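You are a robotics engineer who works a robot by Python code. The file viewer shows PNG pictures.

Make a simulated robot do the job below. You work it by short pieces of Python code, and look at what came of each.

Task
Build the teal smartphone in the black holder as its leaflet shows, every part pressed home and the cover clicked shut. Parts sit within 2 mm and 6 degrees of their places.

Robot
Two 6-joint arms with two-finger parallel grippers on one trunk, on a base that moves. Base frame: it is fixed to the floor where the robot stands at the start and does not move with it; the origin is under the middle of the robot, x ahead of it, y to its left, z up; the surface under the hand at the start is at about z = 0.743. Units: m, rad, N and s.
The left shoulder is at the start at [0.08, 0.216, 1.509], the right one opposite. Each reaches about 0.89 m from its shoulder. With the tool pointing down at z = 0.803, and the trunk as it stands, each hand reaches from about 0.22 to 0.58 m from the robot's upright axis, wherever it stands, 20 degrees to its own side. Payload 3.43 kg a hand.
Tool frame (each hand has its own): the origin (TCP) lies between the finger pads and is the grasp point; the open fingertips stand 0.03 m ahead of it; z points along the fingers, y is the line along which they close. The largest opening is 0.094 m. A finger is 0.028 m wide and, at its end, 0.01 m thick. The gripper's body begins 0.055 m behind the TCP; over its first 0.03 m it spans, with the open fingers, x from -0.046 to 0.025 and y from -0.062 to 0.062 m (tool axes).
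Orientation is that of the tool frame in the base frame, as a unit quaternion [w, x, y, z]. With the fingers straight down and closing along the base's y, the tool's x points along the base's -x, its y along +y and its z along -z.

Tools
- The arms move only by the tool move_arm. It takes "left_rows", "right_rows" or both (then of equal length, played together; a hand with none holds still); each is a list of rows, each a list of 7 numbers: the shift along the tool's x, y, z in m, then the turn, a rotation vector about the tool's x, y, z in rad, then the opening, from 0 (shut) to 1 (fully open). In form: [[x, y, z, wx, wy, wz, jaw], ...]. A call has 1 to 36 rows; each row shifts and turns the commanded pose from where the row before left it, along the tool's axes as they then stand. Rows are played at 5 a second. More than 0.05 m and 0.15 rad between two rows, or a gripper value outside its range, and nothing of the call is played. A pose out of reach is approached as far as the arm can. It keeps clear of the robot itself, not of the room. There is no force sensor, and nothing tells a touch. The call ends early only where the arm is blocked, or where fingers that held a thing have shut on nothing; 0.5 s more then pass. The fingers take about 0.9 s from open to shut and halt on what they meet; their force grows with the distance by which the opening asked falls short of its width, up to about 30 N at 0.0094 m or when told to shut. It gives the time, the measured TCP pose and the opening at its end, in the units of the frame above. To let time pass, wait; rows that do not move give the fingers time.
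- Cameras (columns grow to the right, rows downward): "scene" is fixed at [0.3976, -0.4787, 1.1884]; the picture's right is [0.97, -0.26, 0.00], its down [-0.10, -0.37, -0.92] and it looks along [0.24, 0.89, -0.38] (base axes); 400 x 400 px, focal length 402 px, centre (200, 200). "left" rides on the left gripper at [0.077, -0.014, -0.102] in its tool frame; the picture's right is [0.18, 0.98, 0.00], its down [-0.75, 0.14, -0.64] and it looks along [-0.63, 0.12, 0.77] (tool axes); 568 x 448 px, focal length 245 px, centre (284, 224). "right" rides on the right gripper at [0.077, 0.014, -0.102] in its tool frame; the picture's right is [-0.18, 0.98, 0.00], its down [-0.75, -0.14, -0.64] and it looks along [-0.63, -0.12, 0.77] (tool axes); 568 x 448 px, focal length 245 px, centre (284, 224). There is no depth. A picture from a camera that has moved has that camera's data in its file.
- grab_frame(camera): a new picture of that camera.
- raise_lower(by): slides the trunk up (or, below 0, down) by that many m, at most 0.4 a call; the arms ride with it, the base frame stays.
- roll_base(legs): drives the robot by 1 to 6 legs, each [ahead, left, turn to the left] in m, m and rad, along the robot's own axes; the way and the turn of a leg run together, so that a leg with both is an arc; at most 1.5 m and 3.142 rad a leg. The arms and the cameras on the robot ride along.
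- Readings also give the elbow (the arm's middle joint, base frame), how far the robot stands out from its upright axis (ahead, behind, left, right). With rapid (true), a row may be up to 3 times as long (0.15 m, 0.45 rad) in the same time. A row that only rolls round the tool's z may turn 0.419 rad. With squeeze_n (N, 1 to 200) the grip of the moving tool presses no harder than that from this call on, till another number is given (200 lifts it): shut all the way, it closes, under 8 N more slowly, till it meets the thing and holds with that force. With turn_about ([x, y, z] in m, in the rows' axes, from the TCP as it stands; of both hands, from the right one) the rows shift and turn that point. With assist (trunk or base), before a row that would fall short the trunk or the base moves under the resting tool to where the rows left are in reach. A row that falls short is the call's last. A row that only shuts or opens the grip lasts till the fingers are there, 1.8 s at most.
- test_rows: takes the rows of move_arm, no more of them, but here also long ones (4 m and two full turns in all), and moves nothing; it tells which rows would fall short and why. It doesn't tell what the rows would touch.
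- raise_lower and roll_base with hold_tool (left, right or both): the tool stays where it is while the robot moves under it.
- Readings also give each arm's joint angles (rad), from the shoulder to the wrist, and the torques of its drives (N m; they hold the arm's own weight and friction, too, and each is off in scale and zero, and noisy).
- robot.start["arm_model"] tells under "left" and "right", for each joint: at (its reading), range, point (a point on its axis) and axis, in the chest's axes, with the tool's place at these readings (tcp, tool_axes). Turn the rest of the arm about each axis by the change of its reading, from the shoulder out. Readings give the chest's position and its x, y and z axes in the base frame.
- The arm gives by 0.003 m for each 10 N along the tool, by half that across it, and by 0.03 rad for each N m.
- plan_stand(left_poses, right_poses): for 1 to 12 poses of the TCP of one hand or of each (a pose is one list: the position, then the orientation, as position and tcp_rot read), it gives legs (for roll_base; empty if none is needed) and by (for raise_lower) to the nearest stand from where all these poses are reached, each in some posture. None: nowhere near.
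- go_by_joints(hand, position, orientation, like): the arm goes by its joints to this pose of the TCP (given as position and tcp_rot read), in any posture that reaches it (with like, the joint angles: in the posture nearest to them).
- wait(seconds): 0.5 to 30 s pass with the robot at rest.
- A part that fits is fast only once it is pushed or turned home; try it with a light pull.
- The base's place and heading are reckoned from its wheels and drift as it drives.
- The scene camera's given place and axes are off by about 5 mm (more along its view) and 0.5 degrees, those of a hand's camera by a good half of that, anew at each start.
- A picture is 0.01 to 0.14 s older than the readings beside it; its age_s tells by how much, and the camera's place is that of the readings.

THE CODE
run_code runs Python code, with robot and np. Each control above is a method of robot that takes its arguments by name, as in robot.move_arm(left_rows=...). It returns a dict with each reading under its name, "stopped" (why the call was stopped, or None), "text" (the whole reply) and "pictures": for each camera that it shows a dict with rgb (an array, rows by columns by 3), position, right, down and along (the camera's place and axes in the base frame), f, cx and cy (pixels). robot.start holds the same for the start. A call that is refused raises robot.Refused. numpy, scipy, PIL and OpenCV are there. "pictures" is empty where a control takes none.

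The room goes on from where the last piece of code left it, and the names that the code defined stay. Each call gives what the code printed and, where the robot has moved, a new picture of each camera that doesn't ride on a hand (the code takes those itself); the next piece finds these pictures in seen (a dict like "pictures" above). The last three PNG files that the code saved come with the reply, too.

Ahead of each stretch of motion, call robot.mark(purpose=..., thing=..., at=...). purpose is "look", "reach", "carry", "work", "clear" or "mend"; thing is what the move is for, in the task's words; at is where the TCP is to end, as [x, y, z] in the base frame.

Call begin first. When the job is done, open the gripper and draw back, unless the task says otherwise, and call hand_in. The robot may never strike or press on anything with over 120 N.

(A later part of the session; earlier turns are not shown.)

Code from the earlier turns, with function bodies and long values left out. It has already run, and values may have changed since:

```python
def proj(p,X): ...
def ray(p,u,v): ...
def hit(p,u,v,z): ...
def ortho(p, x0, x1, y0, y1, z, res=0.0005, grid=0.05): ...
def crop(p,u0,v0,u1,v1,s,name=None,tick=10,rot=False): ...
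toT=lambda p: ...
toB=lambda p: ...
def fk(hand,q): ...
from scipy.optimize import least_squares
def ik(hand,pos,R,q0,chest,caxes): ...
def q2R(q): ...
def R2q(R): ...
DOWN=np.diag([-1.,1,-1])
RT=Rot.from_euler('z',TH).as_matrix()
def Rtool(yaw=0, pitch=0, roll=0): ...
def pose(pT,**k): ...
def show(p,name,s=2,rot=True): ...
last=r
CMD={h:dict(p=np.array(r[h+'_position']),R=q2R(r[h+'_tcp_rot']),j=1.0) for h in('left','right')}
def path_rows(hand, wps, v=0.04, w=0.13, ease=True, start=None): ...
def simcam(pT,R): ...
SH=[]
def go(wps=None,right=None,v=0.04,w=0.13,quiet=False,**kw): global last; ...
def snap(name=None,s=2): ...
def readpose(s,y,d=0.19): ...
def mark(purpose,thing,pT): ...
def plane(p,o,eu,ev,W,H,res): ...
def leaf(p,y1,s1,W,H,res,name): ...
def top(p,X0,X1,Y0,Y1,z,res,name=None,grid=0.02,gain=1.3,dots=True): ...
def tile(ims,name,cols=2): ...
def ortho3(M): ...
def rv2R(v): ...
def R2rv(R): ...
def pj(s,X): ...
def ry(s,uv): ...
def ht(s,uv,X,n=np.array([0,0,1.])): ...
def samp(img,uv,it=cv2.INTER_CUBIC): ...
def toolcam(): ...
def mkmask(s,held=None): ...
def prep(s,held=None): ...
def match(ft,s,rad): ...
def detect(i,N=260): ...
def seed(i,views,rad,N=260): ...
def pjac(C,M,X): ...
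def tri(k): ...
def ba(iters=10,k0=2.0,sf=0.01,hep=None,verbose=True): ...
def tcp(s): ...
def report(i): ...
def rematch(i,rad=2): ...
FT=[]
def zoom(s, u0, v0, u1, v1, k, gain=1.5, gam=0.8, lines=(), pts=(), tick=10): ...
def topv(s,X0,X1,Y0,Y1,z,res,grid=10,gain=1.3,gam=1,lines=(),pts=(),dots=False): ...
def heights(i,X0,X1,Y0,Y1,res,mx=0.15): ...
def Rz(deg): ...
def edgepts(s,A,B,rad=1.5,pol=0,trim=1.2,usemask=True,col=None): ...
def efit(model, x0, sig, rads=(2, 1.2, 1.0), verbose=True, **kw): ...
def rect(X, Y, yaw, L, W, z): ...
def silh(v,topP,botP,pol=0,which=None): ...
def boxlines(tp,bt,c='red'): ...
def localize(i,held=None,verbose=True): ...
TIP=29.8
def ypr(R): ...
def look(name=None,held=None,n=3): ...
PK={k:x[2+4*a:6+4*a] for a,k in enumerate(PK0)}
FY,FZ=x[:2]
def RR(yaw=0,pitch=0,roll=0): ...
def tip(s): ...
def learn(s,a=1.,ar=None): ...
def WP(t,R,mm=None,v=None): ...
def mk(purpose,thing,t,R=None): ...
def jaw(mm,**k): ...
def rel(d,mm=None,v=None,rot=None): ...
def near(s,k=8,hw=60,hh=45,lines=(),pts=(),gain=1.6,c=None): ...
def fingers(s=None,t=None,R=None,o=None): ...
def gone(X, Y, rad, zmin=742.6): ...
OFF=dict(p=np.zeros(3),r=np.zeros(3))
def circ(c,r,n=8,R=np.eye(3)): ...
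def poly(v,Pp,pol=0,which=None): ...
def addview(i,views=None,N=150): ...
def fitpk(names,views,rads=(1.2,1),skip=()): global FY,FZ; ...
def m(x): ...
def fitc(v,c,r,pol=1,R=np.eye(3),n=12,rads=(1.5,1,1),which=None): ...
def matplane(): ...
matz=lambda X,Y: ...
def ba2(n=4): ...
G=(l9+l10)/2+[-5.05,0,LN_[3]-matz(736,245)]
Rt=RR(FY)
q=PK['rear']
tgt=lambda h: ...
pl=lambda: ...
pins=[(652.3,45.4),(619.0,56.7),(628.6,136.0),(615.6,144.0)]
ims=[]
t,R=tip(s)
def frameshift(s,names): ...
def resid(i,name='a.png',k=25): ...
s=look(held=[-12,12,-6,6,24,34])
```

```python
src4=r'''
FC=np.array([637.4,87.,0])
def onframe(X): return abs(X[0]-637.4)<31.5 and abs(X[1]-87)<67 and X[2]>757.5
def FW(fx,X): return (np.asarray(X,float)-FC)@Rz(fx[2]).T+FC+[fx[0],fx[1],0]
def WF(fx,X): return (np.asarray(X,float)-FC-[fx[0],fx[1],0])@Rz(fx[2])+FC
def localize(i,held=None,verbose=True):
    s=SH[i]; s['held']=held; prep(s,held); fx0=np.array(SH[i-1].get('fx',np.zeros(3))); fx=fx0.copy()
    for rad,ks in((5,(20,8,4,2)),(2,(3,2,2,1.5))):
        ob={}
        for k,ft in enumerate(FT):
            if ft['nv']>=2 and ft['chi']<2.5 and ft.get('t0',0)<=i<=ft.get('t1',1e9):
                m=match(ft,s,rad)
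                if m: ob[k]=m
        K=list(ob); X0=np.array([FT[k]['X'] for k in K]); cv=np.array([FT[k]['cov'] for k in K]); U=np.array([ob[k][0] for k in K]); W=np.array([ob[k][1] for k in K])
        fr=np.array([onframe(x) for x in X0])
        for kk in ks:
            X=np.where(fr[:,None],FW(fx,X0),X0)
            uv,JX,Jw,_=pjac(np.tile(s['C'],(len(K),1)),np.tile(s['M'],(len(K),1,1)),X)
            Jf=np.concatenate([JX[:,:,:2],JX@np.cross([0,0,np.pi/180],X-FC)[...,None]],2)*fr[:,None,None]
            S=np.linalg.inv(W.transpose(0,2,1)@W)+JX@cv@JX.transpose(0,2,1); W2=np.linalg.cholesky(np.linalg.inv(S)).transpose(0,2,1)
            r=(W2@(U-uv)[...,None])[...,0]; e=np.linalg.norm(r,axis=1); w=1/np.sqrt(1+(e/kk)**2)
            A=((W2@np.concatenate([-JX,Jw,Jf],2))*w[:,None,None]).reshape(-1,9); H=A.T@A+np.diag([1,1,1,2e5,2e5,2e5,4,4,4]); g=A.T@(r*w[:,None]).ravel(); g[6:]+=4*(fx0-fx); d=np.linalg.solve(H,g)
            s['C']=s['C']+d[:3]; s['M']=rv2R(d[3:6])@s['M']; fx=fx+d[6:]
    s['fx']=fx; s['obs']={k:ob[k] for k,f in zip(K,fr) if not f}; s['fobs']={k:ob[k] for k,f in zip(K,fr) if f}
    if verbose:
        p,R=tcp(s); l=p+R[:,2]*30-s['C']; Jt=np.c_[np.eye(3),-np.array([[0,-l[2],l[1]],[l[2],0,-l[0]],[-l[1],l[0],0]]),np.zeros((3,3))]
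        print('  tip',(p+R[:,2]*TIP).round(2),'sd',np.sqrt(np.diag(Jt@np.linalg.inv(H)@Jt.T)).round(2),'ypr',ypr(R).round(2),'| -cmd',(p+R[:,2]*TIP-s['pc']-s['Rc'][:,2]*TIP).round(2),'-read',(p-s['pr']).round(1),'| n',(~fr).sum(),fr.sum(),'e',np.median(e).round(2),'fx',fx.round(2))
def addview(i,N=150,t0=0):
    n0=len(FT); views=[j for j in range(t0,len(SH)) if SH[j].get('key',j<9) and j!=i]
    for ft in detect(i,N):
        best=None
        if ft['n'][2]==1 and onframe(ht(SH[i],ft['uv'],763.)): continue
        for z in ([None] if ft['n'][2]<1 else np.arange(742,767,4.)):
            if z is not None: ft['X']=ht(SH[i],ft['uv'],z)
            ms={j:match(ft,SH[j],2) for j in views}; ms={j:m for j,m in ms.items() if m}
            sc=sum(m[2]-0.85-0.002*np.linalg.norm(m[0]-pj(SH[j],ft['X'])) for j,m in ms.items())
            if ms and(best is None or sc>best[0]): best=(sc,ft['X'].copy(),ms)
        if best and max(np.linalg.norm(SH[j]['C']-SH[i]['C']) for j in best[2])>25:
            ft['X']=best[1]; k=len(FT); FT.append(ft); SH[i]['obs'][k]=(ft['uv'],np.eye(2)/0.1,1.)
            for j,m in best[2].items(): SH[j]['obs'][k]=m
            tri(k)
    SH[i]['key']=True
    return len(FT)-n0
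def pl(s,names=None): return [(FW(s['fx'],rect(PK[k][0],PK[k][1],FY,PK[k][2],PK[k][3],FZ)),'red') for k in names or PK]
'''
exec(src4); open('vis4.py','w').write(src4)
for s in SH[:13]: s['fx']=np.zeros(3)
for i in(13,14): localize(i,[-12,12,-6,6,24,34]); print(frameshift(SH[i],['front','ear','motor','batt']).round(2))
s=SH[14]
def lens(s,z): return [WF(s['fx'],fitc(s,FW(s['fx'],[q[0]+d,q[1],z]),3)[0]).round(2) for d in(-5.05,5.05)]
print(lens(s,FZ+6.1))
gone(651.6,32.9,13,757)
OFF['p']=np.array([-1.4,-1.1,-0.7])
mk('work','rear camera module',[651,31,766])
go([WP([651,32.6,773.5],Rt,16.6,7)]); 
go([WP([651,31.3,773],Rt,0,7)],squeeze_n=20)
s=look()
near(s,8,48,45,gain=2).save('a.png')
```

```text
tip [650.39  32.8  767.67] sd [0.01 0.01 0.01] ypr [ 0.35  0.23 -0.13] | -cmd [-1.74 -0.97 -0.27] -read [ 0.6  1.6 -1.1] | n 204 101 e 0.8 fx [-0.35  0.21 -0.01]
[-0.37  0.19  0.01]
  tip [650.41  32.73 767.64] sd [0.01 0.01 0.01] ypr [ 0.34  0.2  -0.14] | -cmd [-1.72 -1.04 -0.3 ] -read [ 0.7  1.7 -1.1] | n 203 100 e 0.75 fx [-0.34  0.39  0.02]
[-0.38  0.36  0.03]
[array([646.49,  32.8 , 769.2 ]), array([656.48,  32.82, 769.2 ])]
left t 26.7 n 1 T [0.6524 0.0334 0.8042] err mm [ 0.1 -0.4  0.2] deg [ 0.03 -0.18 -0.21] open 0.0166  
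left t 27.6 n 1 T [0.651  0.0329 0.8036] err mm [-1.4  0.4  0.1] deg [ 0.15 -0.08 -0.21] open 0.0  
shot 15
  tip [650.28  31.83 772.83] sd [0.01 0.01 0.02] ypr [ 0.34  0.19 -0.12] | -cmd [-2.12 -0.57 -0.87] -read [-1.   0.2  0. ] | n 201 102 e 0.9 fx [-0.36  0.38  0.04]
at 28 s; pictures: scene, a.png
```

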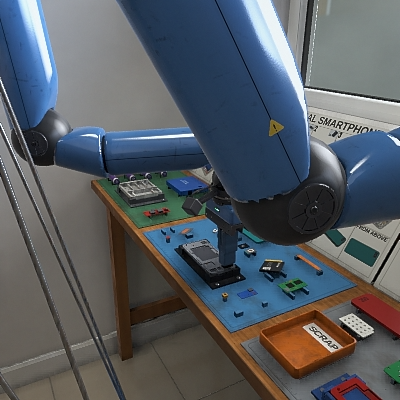

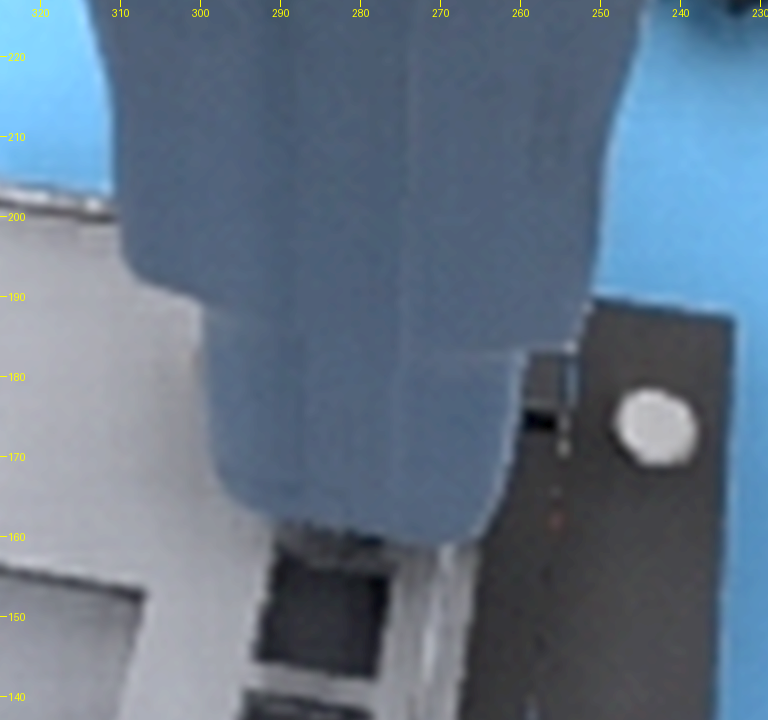

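```python
learn(s); tq0=np.array(last['left_joint torques'])
for z in (767.5,764.5,761.5):
    go([WP([650.5,31.8,z],RR(0.4),0,3)],quiet=True); s=look(n=2); print(last['stopped'],(np.array(last['left_joint torques'])-tq0).round(1))
    if last['stopped']: break
near(s,8,48,45,gain=2).save('a.png')
```

```text
shot 16
  tip [650.63  31.7  769.05] sd [0.01 0.01 0.01] ypr [ 0.34 -0.26  0.14] | -cmd [-1.98 -0.67  0.68] -read [-0.1 -0.5  0.1] | n 207 101 e 0.82 fx [-0.38  0.3   0.02]
None [-0.1 -1.   0.  -1.1  0.   0.2 -0. ]
shot 17
  tip [650.65  31.66 769.  ] sd [0.01 0.01 0.02] ypr [ 0.37 -0.13  0.21] | -cmd [-1.97 -0.71  3.63] -read [ 0.6 -0.6  0.9] | n 208 101 e 0.82 fx [-0.37  0.27  0.03]
None [-1.5 -2.8  0.1 -3.   0.6  0.2  0. ]
shot 18
  tip [650.65  31.6  768.94] sd [0.01 0.01 0.02] ypr [ 0.37 -0.01  0.23] | -cmd [-1.97 -0.77  6.56] -read [ 0.5 -0.7  1. ] | n 209 101 e 0.86 fx [-0.38  0.22  0.04]
None [-0.6 -4.3  0.  -4.5  0.4  0.6  0. ]
at 29 s; pictures: scene, a.png
```

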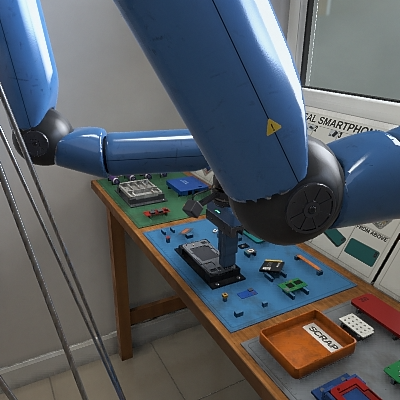

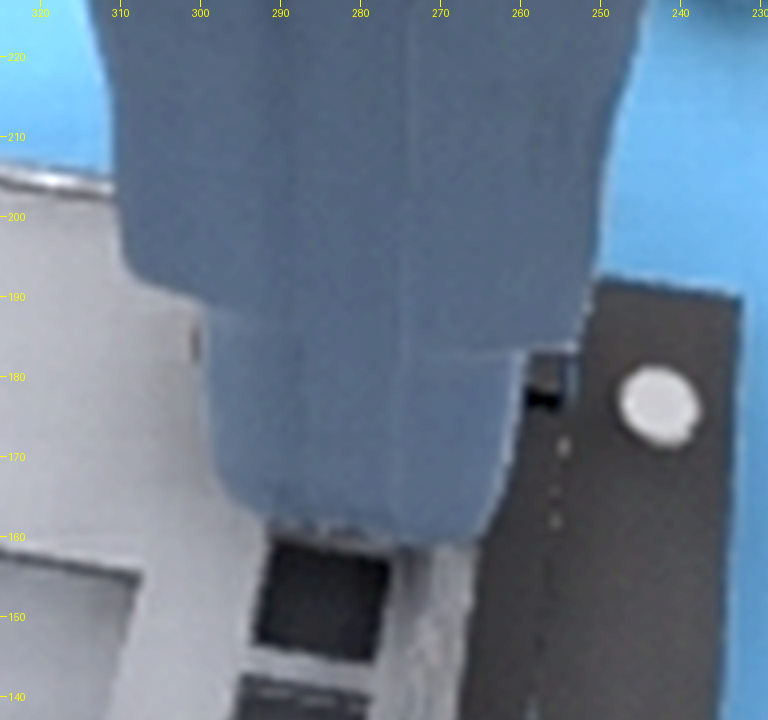

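```python
mk('work','rear camera module (light pull)',[650.8,33.1,768])
go([WP([650.5,32.4,771.5],RR(0.4),0,10),WP([650.8,33.1,771.5],RR(0.6),15),WP([650.8,33.1,767.6],RR(0.6),15,2.5)],quiet=True)
s=look(held=[-12,12,-6,6,24,34]); print(lens(s,769.05))
jaw(0,squeeze_n=6)
s1=look(held=[-12,12,-6,6,24,34]); print(lens(s1,769.05)[0])
go([rel([0,0,1.6],None,0.8)])
s2=look(held=[-12,12,-6,6,24,34]); print(lens(s2,769.05)[0])
tile([near(x,6,42,70,gain=2,c=[632,33,763],lines=pl(s)) for x in(s,s1,s2)],'a.png',3)
def frame6(s):
    K=list(s['fobs']); X0=np.array([FT[k]['X'] for k in K]); U=np.array([s['fobs'][k][0] for k in K]); W=np.array([s['fobs'][k][1] for k in K]); c=FC+[0,0,FZ]
    f=lambda x:(W@(pj(s,(X0-c)@rv2R(np.radians(x[3:])).T+c+x[:3])-U)[...,None]).ravel()
    x=least_squares(f,np.zeros(6),loss='soft_l1').x
    cs=np.array([[25,-60,0],[25,60,0],[-25,60,0],[-25,-60,0.]]); print('frame6',x.round(2),'corner dz (far-R,far-L,near-L,near-R)',((cs@rv2R(np.radians(x[3:])).T)[:,2]+x[2]).round(2)); return x
for x in(s,s1,s2): frame6(x)
```

```text
shot 19
  tip [651.28  32.46 767.62] sd [0.01 0.01 0.01] ypr [ 0.88 -0.29  0.28] | -cmd [-1.64 -1.21 -0.86] -read [-0.8  0.4  0.1] | n 203 102 e 0.77 fx [-0.29  0.23  0.05]
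[array([646.62,  32.8 , 769.05]), array([656.65,  32.83, 769.05])]
left t 31.6 n 1 T [0.6533 0.0319 0.7984] err mm [ 0.3 -1.8  0.1] deg [0.42 0.15 0.11] open 0.0078  
shot 20
  tip [651.52  32.38 767.74] sd [0.01 0.01 0.01] ypr [ 0.88 -0.31  0.29] | -cmd [-1.4  -1.29 -0.74] -read [-0.8  0.4  0.1] | n 203 99 e 0.81 fx [-0.08 -0.17  0.23]
[646.57  32.44 769.05]
left t 32.4 n 2 T [0.6517 0.0324 0.7993] err mm [-1.3 -1.3 -0.6] deg [ 0.16 -0.17  0.22] open 0.0014 STOP: stopped in row 2 (left hand): the held thing left the tool; the commanded pose is now the measured one
shot 21
  tip [651.06  32.72 769.43] sd [0.01 0.01 0.02] ypr [ 0.88 -0.06  0.17] | -cmd [-1.86 -0.95 -0.64] -read [-0.3 -0.1  1.1] | n 205 99 e 0.85 fx [-0.05 -0.15  0.23]
[646.46  32.65 769.05]
frame6 [-0.31  0.22  0.07 -0.09 -0.13  0.03] corner dz (far-R,far-L,near-L,near-R) [ 0.21  0.03 -0.08  0.1 ]
frame6 [-0.04 -0.12 -0.13  0.05 -0.04  0.24] corner dz (far-R,far-L,near-L,near-R) [-0.17 -0.05 -0.09 -0.2 ]
frame6 [-0.06 -0.16  0.03  0.01 -0.01  0.23] corner dz (far-R,far-L,near-L,near-R) [0.02 0.03 0.03 0.02]
at 32 s; pictures: scene, a.png
```

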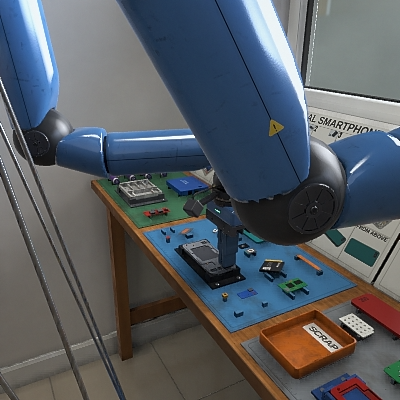

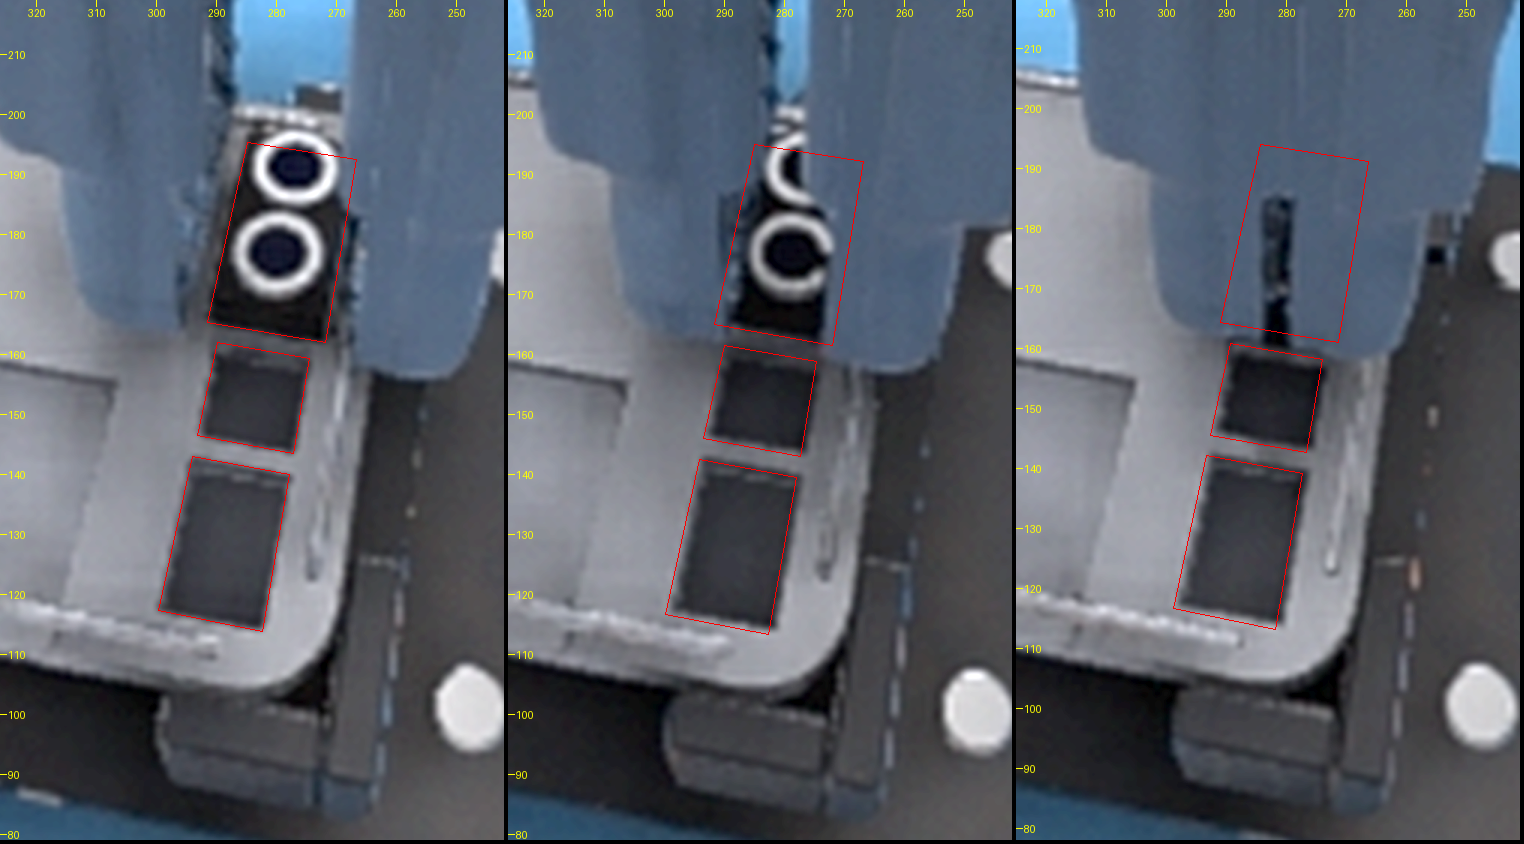

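```python
def resync(s):
    p,R=tcp(s); CMD['left']['p']=toB(p/1000); CMD['left']['R']=RT@R; OFF['p']=np.zeros(3); OFF['r']=np.zeros(3)
resync(SH[21])
def m(x):
    out=[]
    for v in(4,5,10,12,15): out+=silh(v,rect(*x[:5],x[5]),rect(*x[:5],x[6]),1)
    return out
FCm=efit(m,[604,-38.5,0,8.8,8.5,756,751],[3,3,5,2,2,2,1],col=[-1,0,1])
ims=[topv(v,594,614,-49,-27,FCm[5],0.06,5,lines=boxlines(rect(*FCm[:5],FCm[5]),rect(*FCm[:5],FCm[6])) if k else ()) for k in(0,1) for v in(4,5,10,12)]
tile(ims,'a.png',4)
def m(x):
    out=[]
    for v in(3,4,5,6,10): out+=silh(v,rect(*x[:5],x[5]),rect(*x[:5],742.05),1)
    return out
EP=efit(m,[723.5,207.5,35,13.2,8.4,747],[3,3,5,2,2,2],col=[-1,0,1])
ims=[topv(v,712,735,196,219,EP[5],0.062,5,lines=boxlines(rect(*EP[:5],EP[5]),rect(*EP[:5],742.05)) if k else ()) for k in(0,1) for v in(3,4,5,6)]
tile(ims,'b.png',4)
def m(x):
    out=[]
    for v in(5,6,7,8): out+=poly(v,circ(x[:3],x[3],12),1)
    return out
MO=efit(m,[601,211,755.8,4.5],[3,3,2,2],col=[-1,1,0],trim=.3,verbose=False); print(MO)
ims=[topv(v,590,613,200,223,MO[2],0.062,5,lines=[(circ(MO[:3],MO[3],24),'blue')]+boxlines(circ(MO[:3],5.4,24),circ([*MO[:2],751.1],5.4,24)) if k else ()) for k in(0,1) for v in(4,5,6,8)]
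tile(ims,'c.png',4)
```

```text
fit [604.01 -38.45   0.49   8.54   8.84 756.55 751.7 ] sd [0.02 0.04 0.22 0.04 0.09 0.13 0.16]
   edge res px [(-0.19, 12), (0.56, 11), (-0.44, 12), (-0.08, 15), (0.06, 6), (-0.17, 10), (-0.15, 6), (-0.14, 11), (0.06, 17), (-0.07, 18), (-0.06, 17), (0.01, 19), (0.01, 17), (-0.04, 18), (0.21, 12), (0.01, 19), (-0.09, 16), (-0.1, 16), (0.33, 16), (0.0, 18)]
fit [723.93 208.27  38.8   12.17   8.42 747.74] sd [0.04 0.04 0.29 0.1  0.05 0.08]
   edge res px [(-0.02, 18), (0.05, 16), (-0.22, 18), (-0.04, 15), (0.07, 8), (-0.46, 7), (0.45, 8), (-0.06, 7), (-0.08, 5), (0.07, 10), (0.13, 4), None, None, (0.05, 13), None, (-0.01, 13), (0.01, 8), (-0.32, 6), (0.25, 8), (0.2, 6)]
[600.86309472 212.31506737 755.7061076    4.22967203]
at 32 s; pictures: a.png, b.png, c.png
```

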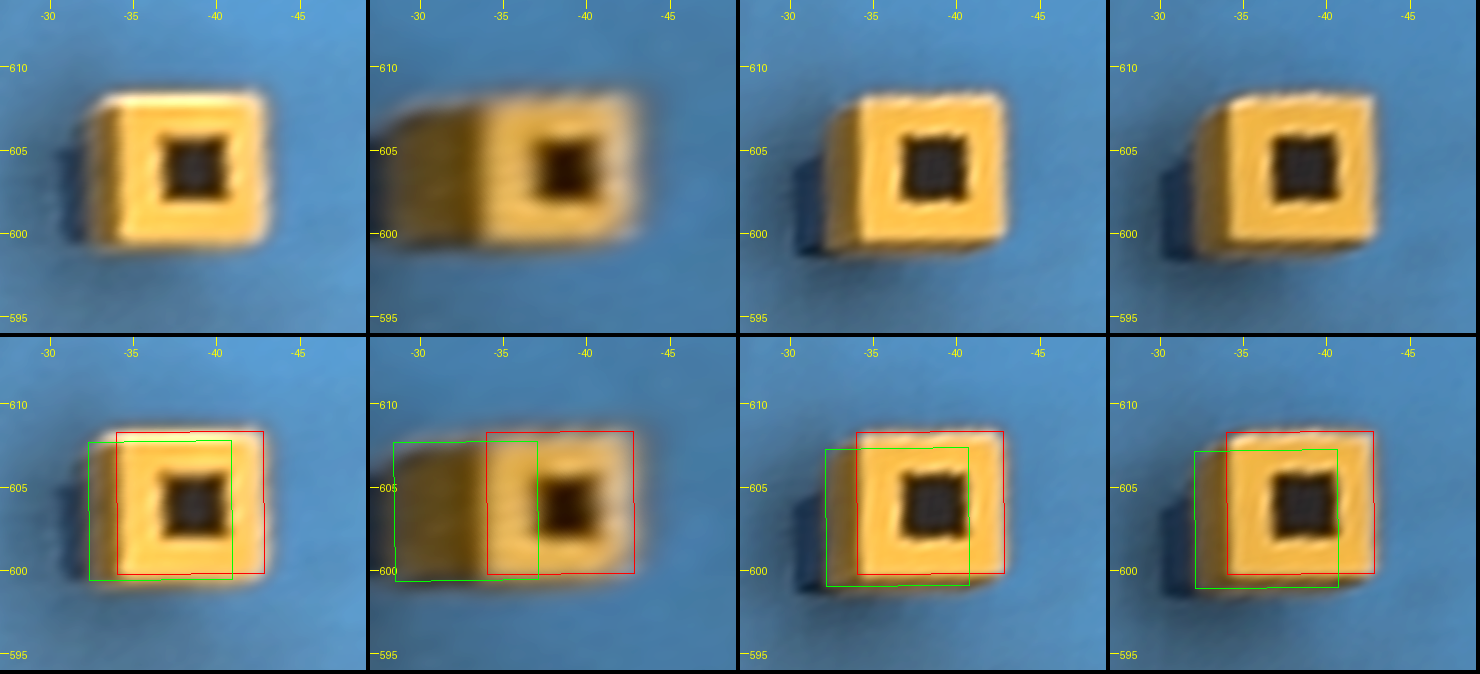

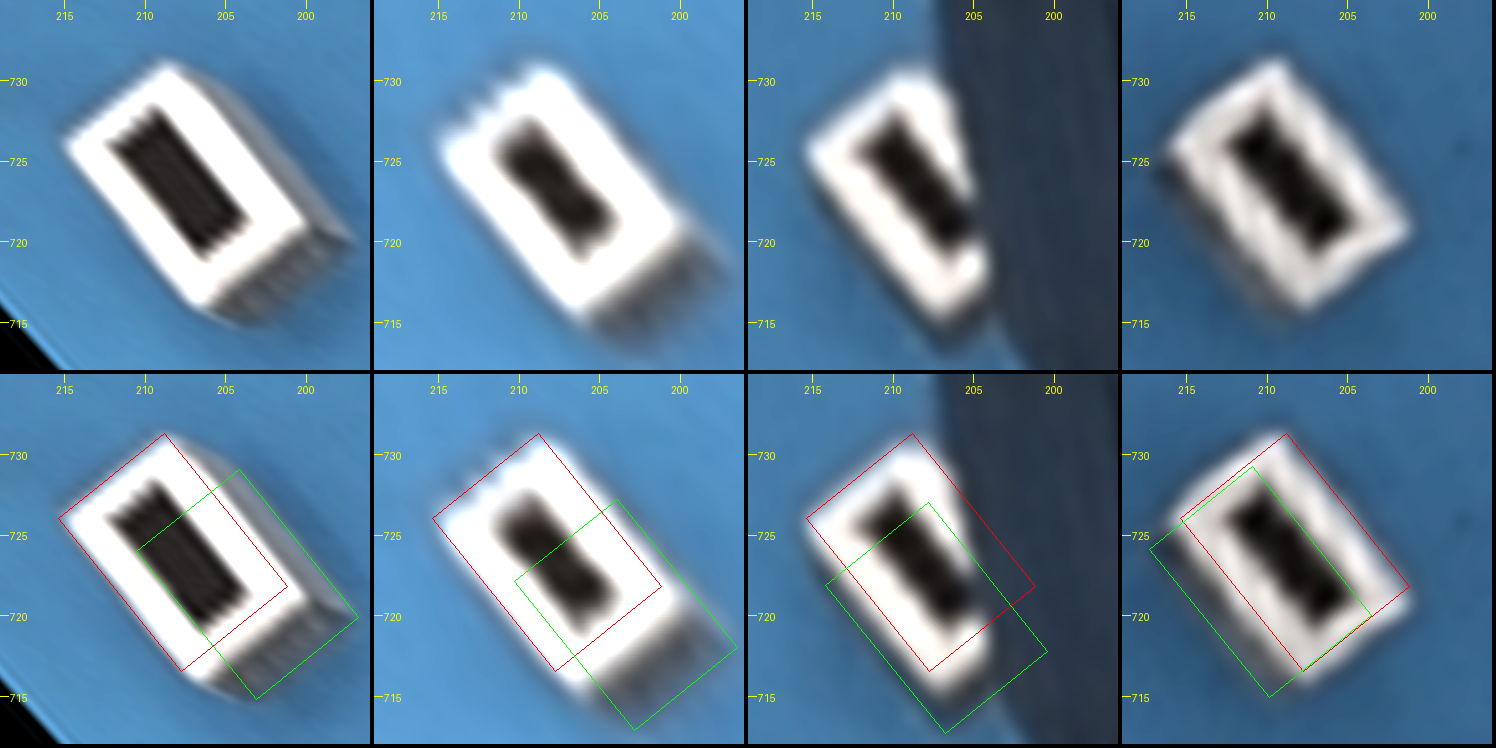

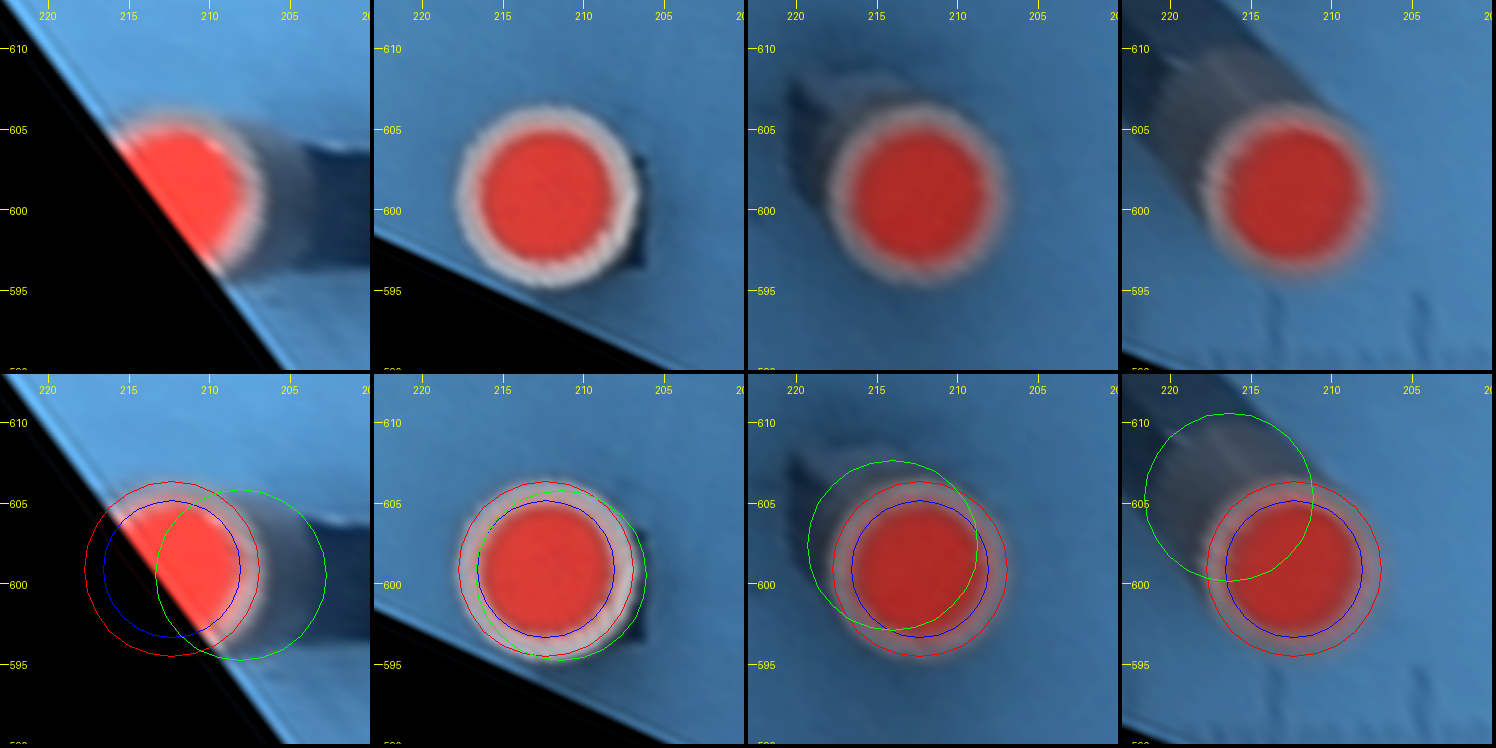

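```python
mk('work','rear camera module',[651,32,769])
go([WP([651,32.3,758],RR(0.8),0,4)]); s=look(n=2); print((np.array(last['left_joint torques'])-tq0).round(1))
if last['stopped']: resync(s)
def m(x):
    out=[]
    for v in(4,5,10,12,15): out+=poly(v,rect(*x[:5],x[5]),1)
    return out
FQ=efit(m,[604,-38.7,0.5,4,4,756.6],[1,1,2,1,1,1],trim=.8,rads=(1.2,1))
def m(x):
    out=[]
    for v in(4,10,12,15): out+=poly(v,rect(*x[:5],x[5]),-1)
    return out
FCm=efit(m,[604,-38.7,0.5,8.8,8.8,756.6],[1,1,2,1,1,.1],col=[1,0,0],rads=(1.2,1))
R=RR(0.5); g=np.array([FCm[0]-8.5,FCm[1],756.55-2.0])
mk('reach','front camera',g)
go([WP([650,30,777],R,4,20),WP([612,-20,777],R,18),WP(g+[0,0,7],R,18,15)])
s=look(); near(s,8,60,50,lines=fingers(s)+[(rect(*FCm),'red')]).save('a.png')
```

```text
left t 33.3 n 3 T [0.6516 0.0324 0.7988] err mm [ 0.6  0.1 11. ] deg [ 0.05 -0.58  0.17] open 0.0001  
shot 22
  tip [651.14  32.7  768.91] sd [0.01 0.01 0.01] ypr [0.89 0.38 0.11] | -cmd [ 0.14  0.4  10.91] -read [-0.8  0.2 -0.6] | n 207 103 e 0.88 fx [-0.08 -0.19  0.23]
[-0.8 -6.3  0.  -7.4  0.4  1.4  0. ]
fit [603.87 -38.64   0.48   3.85   3.86 756.62] sd [0.03 0.05 0.6  0.03 0.03 0.12]
   edge res px [(0.11, 5), (0.1, 6), (0.06, 5), (0.06, 7), (0.19, 2), (0.06, 5), (-0.06, 2), (0.12, 5), (0.04, 7), (-0.0, 8), (-0.0, 8), (-0.01, 8), (-0.06, 7), (0.01, 8), (-0.08, 8), (-0.01, 8), (-0.02, 7), (-0.03, 8), (0.06, 7), (0.02, 8)]
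fit [603.95 -38.5    0.74   8.74   8.71 756.64] sd [0.02 0.04 0.17 0.02 0.02 0.1 ]
   edge res px [(-0.14, 12), (-0.03, 15), (-0.47, 12), (-0.12, 15), (0.09, 17), (0.03, 19), (-0.04, 18), (0.02, 20), (0.09, 17), (-0.02, 19), (0.05, 18), (0.03, 20), (-0.18, 16), (0.05, 18), (0.08, 17), (0.01, 19)]
left t 34.8 n 5 T [ 0.5956 -0.0381  0.7933] err mm [0.2 0.4 2. ] deg [-0.25 -0.2   0.24] open 0.018  
shot 23
  tip [594.83 -39.24 761.79] sd [0.07 0.07 0.1 ] ypr [ 0.49  0.17 -0.11] | -cmd [-0.62 -0.73  0.24] -read [ 0.1 -0.  -0.9] | n 65 69 e 1.24 fx [-0.14 -0.34  0.14]
at 35 s; pictures: scene, a.png
```

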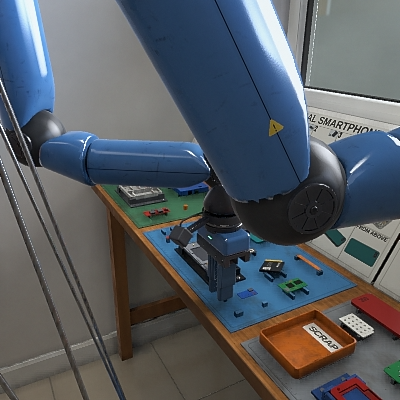

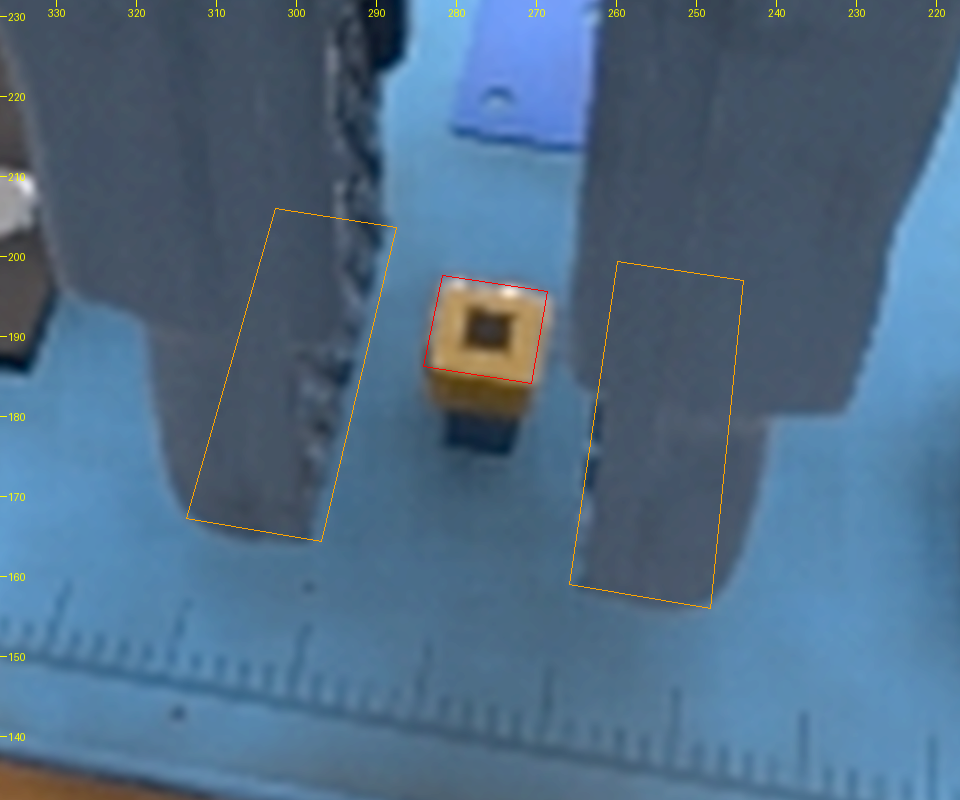

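```python
learn(s); g=np.array([FCm[0]-8.3,FCm[1],756.6-2.1]); R=RR(0.6)
go([WP(g,R,16,4)])
s=look()
jaw(0,squeeze_n=8)
HB=[-14,12,-6,6,24,35]
s2=look(held=HB)
def fitrect(s,c,R,L,W,pol,which=None,fix=(1,1,2),rads=(1.5,1,1),**kw):
    # rectangle of known size near pose (c,R); free in its own plane
    mod=lambda x: rect(x[0],x[1],x[2],L+x[3],W+x[3],0)@R.T+c
    x=efit(lambda x:poly(s,mod(x),pol,which),[0,0,0,0],list(fix)+[.05],rads=rads,usemask=False,verbose=False,**kw)
    return c+R@[x[0],x[1],0],R@Rz(x[2]),x
for v in(s,s2):
    c,Rp,x=fitrect(v,np.array([*FQ[:2],FQ[5]]),Rz(FQ[2]),3.85,3.85,1,[0,1,2],trim=.8); t,Rr=tip(v); print(x.round(2),Rr.T@(c-t))
tile([near(v,10,38,36,lines=[(rect(*FQ),'red')],gain=1.6) for v in(s,s2)],'a.png')
```

```text
left t 35.9 n 2 T [ 0.5972 -0.037   0.7857] err mm [0.8 0.8 1.6] deg [-0.35 -0.26  0.13] open 0.0148  
shot 24
  tip [595.93 -38.4  754.55] sd [0.08 0.09 0.09] ypr [ 0.52  0.1  -0.18] | -cmd [-0.34 -0.63  0.29] -read [-0.6 -0.5 -0.1] | n 58 70 e 1.36 fx [-0.09 -0.3   0.11]
left t 36.8 n 1 T [ 0.5973 -0.0381  0.7829] err mm [ 1.  -0.2 -1.2] deg [-0.35 -0.26  0.13] open 0.0081  
shot 25
  tip [596.29 -38.55 753.92] sd [0.08 0.09 0.1 ] ypr [ 0.52  0.02 -0.16] | -cmd [ 0.02 -0.79 -0.34] -read [-0.9 -0.7 -0.2] | n 55 75 e 1.31 fx [-0.08 -0.35  0.12]
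[0.05 0.09 0.5  0.02] [-7.98284713 -0.23216255 -2.05787832]
[ 0.43  0.48 -0.93  0.02] [-8.00388199  0.31858699 -2.70071752]
at 37 s; pictures: scene, a.png
```

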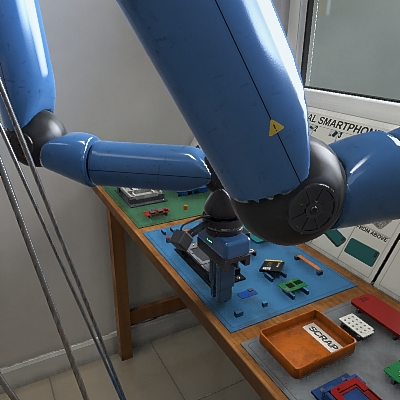

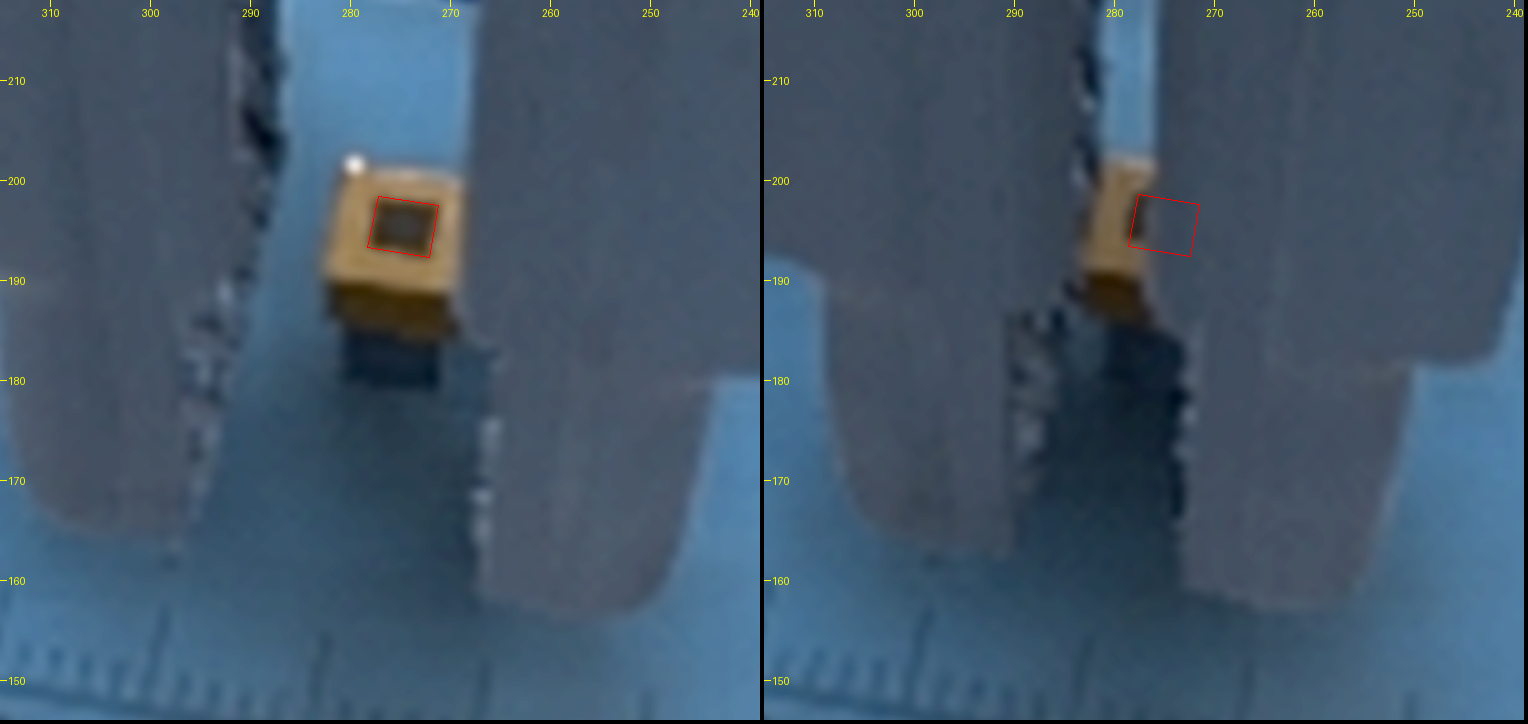

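```python
gone(604,-38.5,9,750)
GT=np.array([-8.0,0.06,-2.6]); H=5.4; q=PK['front']; fx=SH[22]['fx']
Rt=RR(FY+fx[2]); G=GT+[0,0,H]
def tgt(h,s=None,d=(0,0)): return FW((s or SH[-1])['fx'],[q[0]+d[0],q[1]+d[1],FZ+h])-Rt@G
OFF['p']=np.array([0.1,-0.3,-0.2]); OFF['r']*=.5
mk('carry','front camera',tgt(-2))
go([WP([597,-37,771],Rt,None,18),WP([618,15,776],Rt,None,32),WP(tgt(7,SH[22],(-1,0)),Rt),WP(tgt(2.2,SH[22],(-.4,0)),Rt,None,3)])
s=look(held=HB); t,R=tip(s)
for v in(SH[24],SH[25],s):
    t,R=tip(v); c,Rp,x=fitrect(v,t+R@GT,R@DOWN,8.75,8.75,-1,[0,1,2],col=[1,0,-.5],fix=(1,1,.1)); print(x.round(2),(R.T@(c-t)).round(2))
def rep(s):
    t,R=tip(s); e=WF(s['fx'],t+R@G)-[q[0],q[1],FZ]; print('  part - place',e.round(2),'dyaw',np.degrees(R2rv(R@Rt.T)).round(2)); return e
rep(s)
def inhand(s,L,W,H): 
    t,R=tip(s); return boxlines(rect(G[0],G[1],0,L,W,G[2]-H)@R.T+t,rect(G[0],G[1],0,L,W,G[2])@R.T+t,'cyan')
tile([near(s,10,38,36,lines=l,gain=1.8) for l in((),pl(s)+inhand(s,8.75,8.75,H))],'a.png')
```

```text
left t 38.4 n 6 T [0.6269 0.0327 0.7979] err mm [ 1.2  0.2 -0.2] deg [-0.08 -0.31  0.14] open 0.0081  
shot 26
  tip [625.39  32.4  768.27] sd [0.02 0.02 0.03] ypr [1.04 0.12 0.03] | -cmd [-0.32 -0.12 -0.04] -read [ 0.3 -0.1  0.2] | n 148 67 e 1.15 fx [-0.12 -0.21  0.11]
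[-0.41 -0.48 -0.   -0.03] [-7.59 -0.42 -2.6 ]
[ 0.05 -0.18 -0.01  0.  ] [-8.05 -0.12 -2.6 ]
[ 0.03 -0.17 -0.01  0.02] [-8.03 -0.11 -2.6 ]
  part - place [-0.67  0.21  2.38] dyaw [ 0.03 -0.12  0.1 ]
at 38 s; pictures: scene, a.png
```

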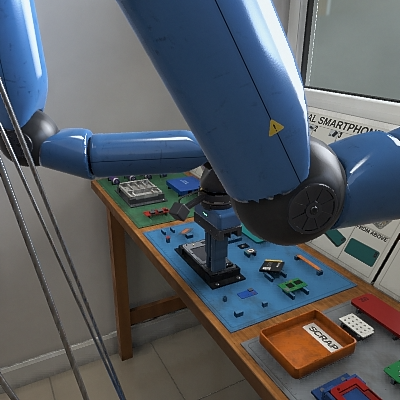

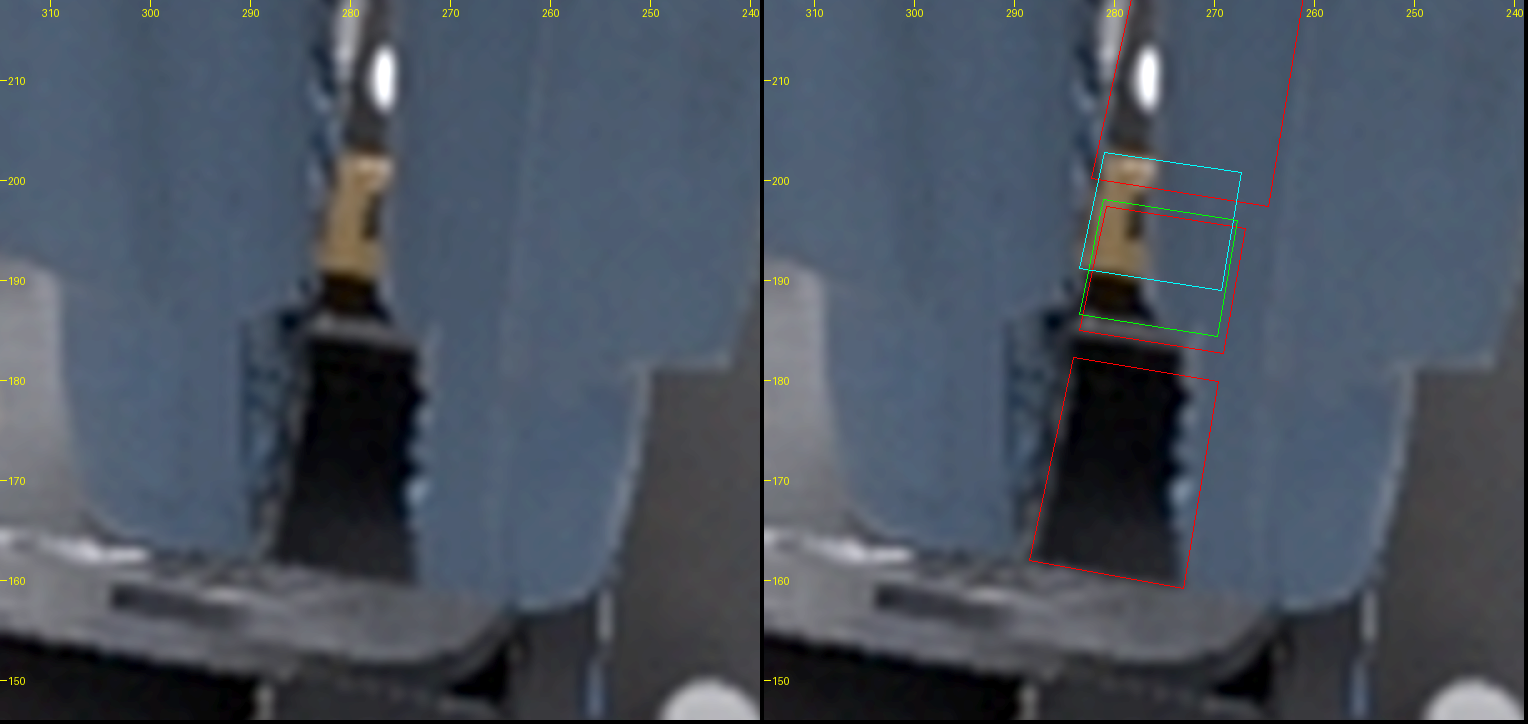

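```python
c=pj(s,[628,32.5,763]); zoom(s,c[0]-15,c[1]-15,c[0]+15,c[1]+15,20,gain=4,gam=.6,lines=[(pj(s,l),cc) for l,cc in pl(s)]).save('b.png')
GT=np.array([-8.03,0.0,-2.6]); G=GT+[0,0,H]
learn(s)
go([WP(tgt(0.7),Rt,None,1.0)])
s=look(held=HB); rep(s); print(frameshift(s,['motor','batt']))
```

```text
left t 38.9 n 2 T [0.6268 0.032  0.7974] err mm [ 0.3 -0.4  1. ] deg [-0.05 -0.43  0.25] open 0.0081  
shot 27
  tip [626.4   31.82 766.8 ] sd [0.02 0.02 0.03] ypr [1.04 0.12 0.06] | -cmd [ 0.04 -0.56  0.16] -read [-0.1  0.  -1.1] | n 146 69 e 1.07 fx [-0.12 -0.21  0.15]
  part - place [ 0.34 -0.42  0.91] dyaw [ 0.06 -0.11  0.1 ]
[-0.10074291 -0.22572241  0.1913038 ]
at 39 s; pictures: scene, b.png
```

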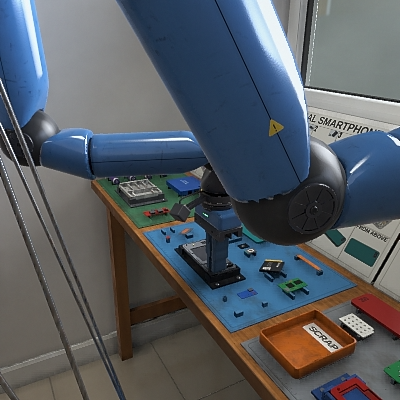

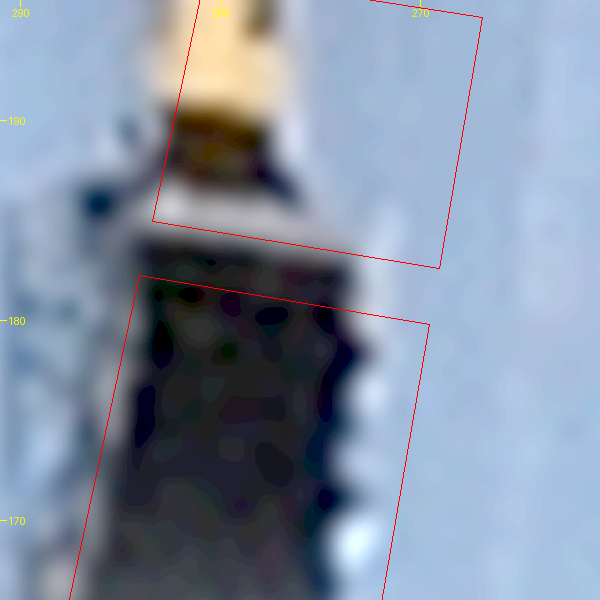

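```python
learn(s,.75)
go([WP(tgt(0.6),Rt,None,1.0),WP(tgt(-1.2),Rt,None,0.9)])
s=look(held=HB); rep(s)
def chk(v):
    t,R=tip(v); c,Rp,x=fitrect(v,t+R@GT,R@DOWN,8.75,8.75,-1,[0,1,2],col=[1,0,-.5],fix=(1,1,.1)); print('in tool',(R.T@(c-t)).round(2))
chk(s)
tile([near(s,10,38,36,lines=l,gain=1.8) for l in((),pl(s)+inhand(s,8.75,8.75,H))],'a.png')
```

```text
left t 39.7 n 3 T [0.6262 0.0327 0.7947] err mm [-0.   0.   0.3] deg [-0.01 -0.52  0.33] open 0.0081  
shot 28
  tip [626.2   32.   765.24] sd [0.02 0.02 0.03] ypr [1.03 0.14 0.04] | -cmd [ 0.09 -0.7   0.65] -read [-0.3 -1.7 -0.4] | n 146 67 e 1.09 fx [-0.08 -0.22  0.17]
  part - place [ 0.08 -0.23 -0.64] dyaw [ 0.05 -0.14  0.09]
in tool [-8.03 -0.14 -2.6 ]
at 40 s; pictures: scene, a.png
```

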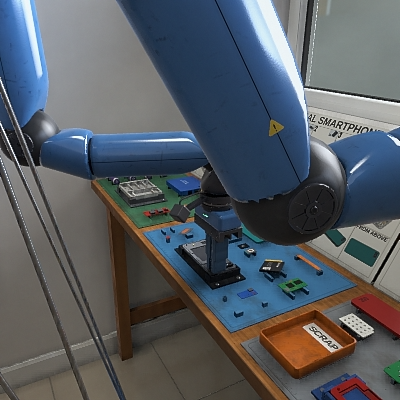

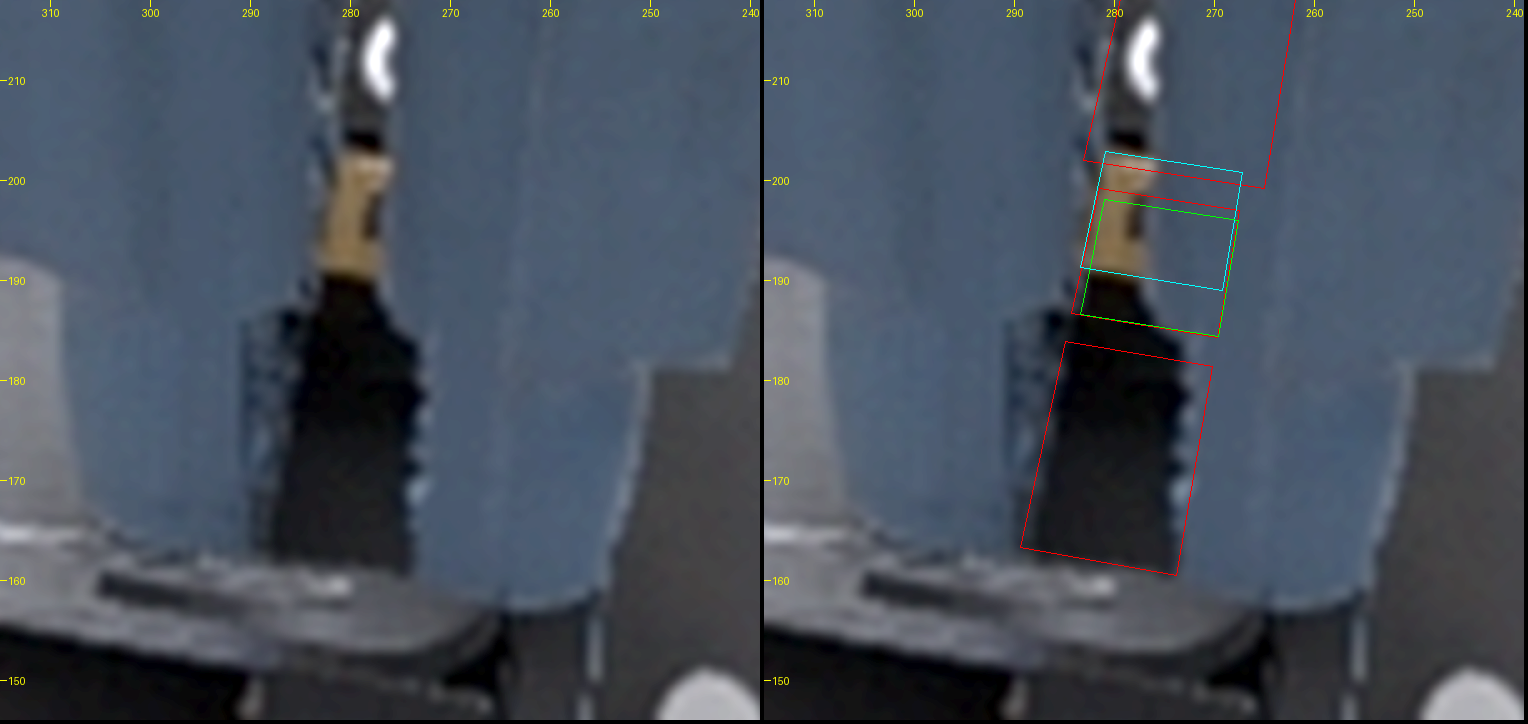

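```python
go([rel([0,0.1,-1.4],None,0.8)])
s=look(held=HB); rep(s); chk(s)
jaw(14)
s=look(held=HB)
def seat(s,z,L,W,pol,**k):
    c,Rp,x=fitrect(s,FW(s['fx'],[q[0],q[1],z]),Rz(FY+s['fx'][2]),L,W,pol,**k); print('seat offset',x.round(2)); return x
seat(s,761+H,3.85,3.85,1,trim=.8); seat(s,761+H,8.75,8.75,-1,which=[0,1,2],col=[1,0,-.5])
tile([near(s,10,38,36,lines=l,gain=1.8) for l in((),pl(s)+[(FW(s['fx'],rect(q[0],q[1],FY,8.75,8.75,761+H)),'cyan')])],'a.png')
```

```text
left t 40.2 n 2 T [0.6262 0.0327 0.7946] err mm [-0.  -0.1  1.6] deg [-0.01 -0.52  0.33] open 0.0081  
shot 29
  tip [626.21  31.99 765.18] sd [0.02 0.02 0.03] ypr [1.03 0.16 0.01] | -cmd [ 0.1  -0.82  1.98] -read [-0.2 -1.6 -0.4] | n 145 68 e 0.99 fx [-0.07 -0.23  0.18]
  part - place [ 0.07 -0.23 -0.7 ] dyaw [ 0.01 -0.16  0.1 ]
in tool [-8.03 -0.15 -2.6 ]
left t 41.0 n 1 T [0.6265 0.0332 0.7945] err mm [0.3 0.4 1.5] deg [-0.01 -0.52 -0.13] open 0.0136  
shot 30
  tip [626.49  32.45 764.97] sd [0.02 0.02 0.03] ypr [ 0.53  0.22 -0.04] | -cmd [ 0.38 -0.35  1.78] -read [ 0.9 -0.3  0.4] | n 144 68 e 1.11 fx [-0.05 -0.36  0.09]
seat offset [-0.15 -0.06 -0.55  0.  ]
seat offset [-0.27 -0.41 -0.03  0.12]
at 41 s; pictures: scene, a.png
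```

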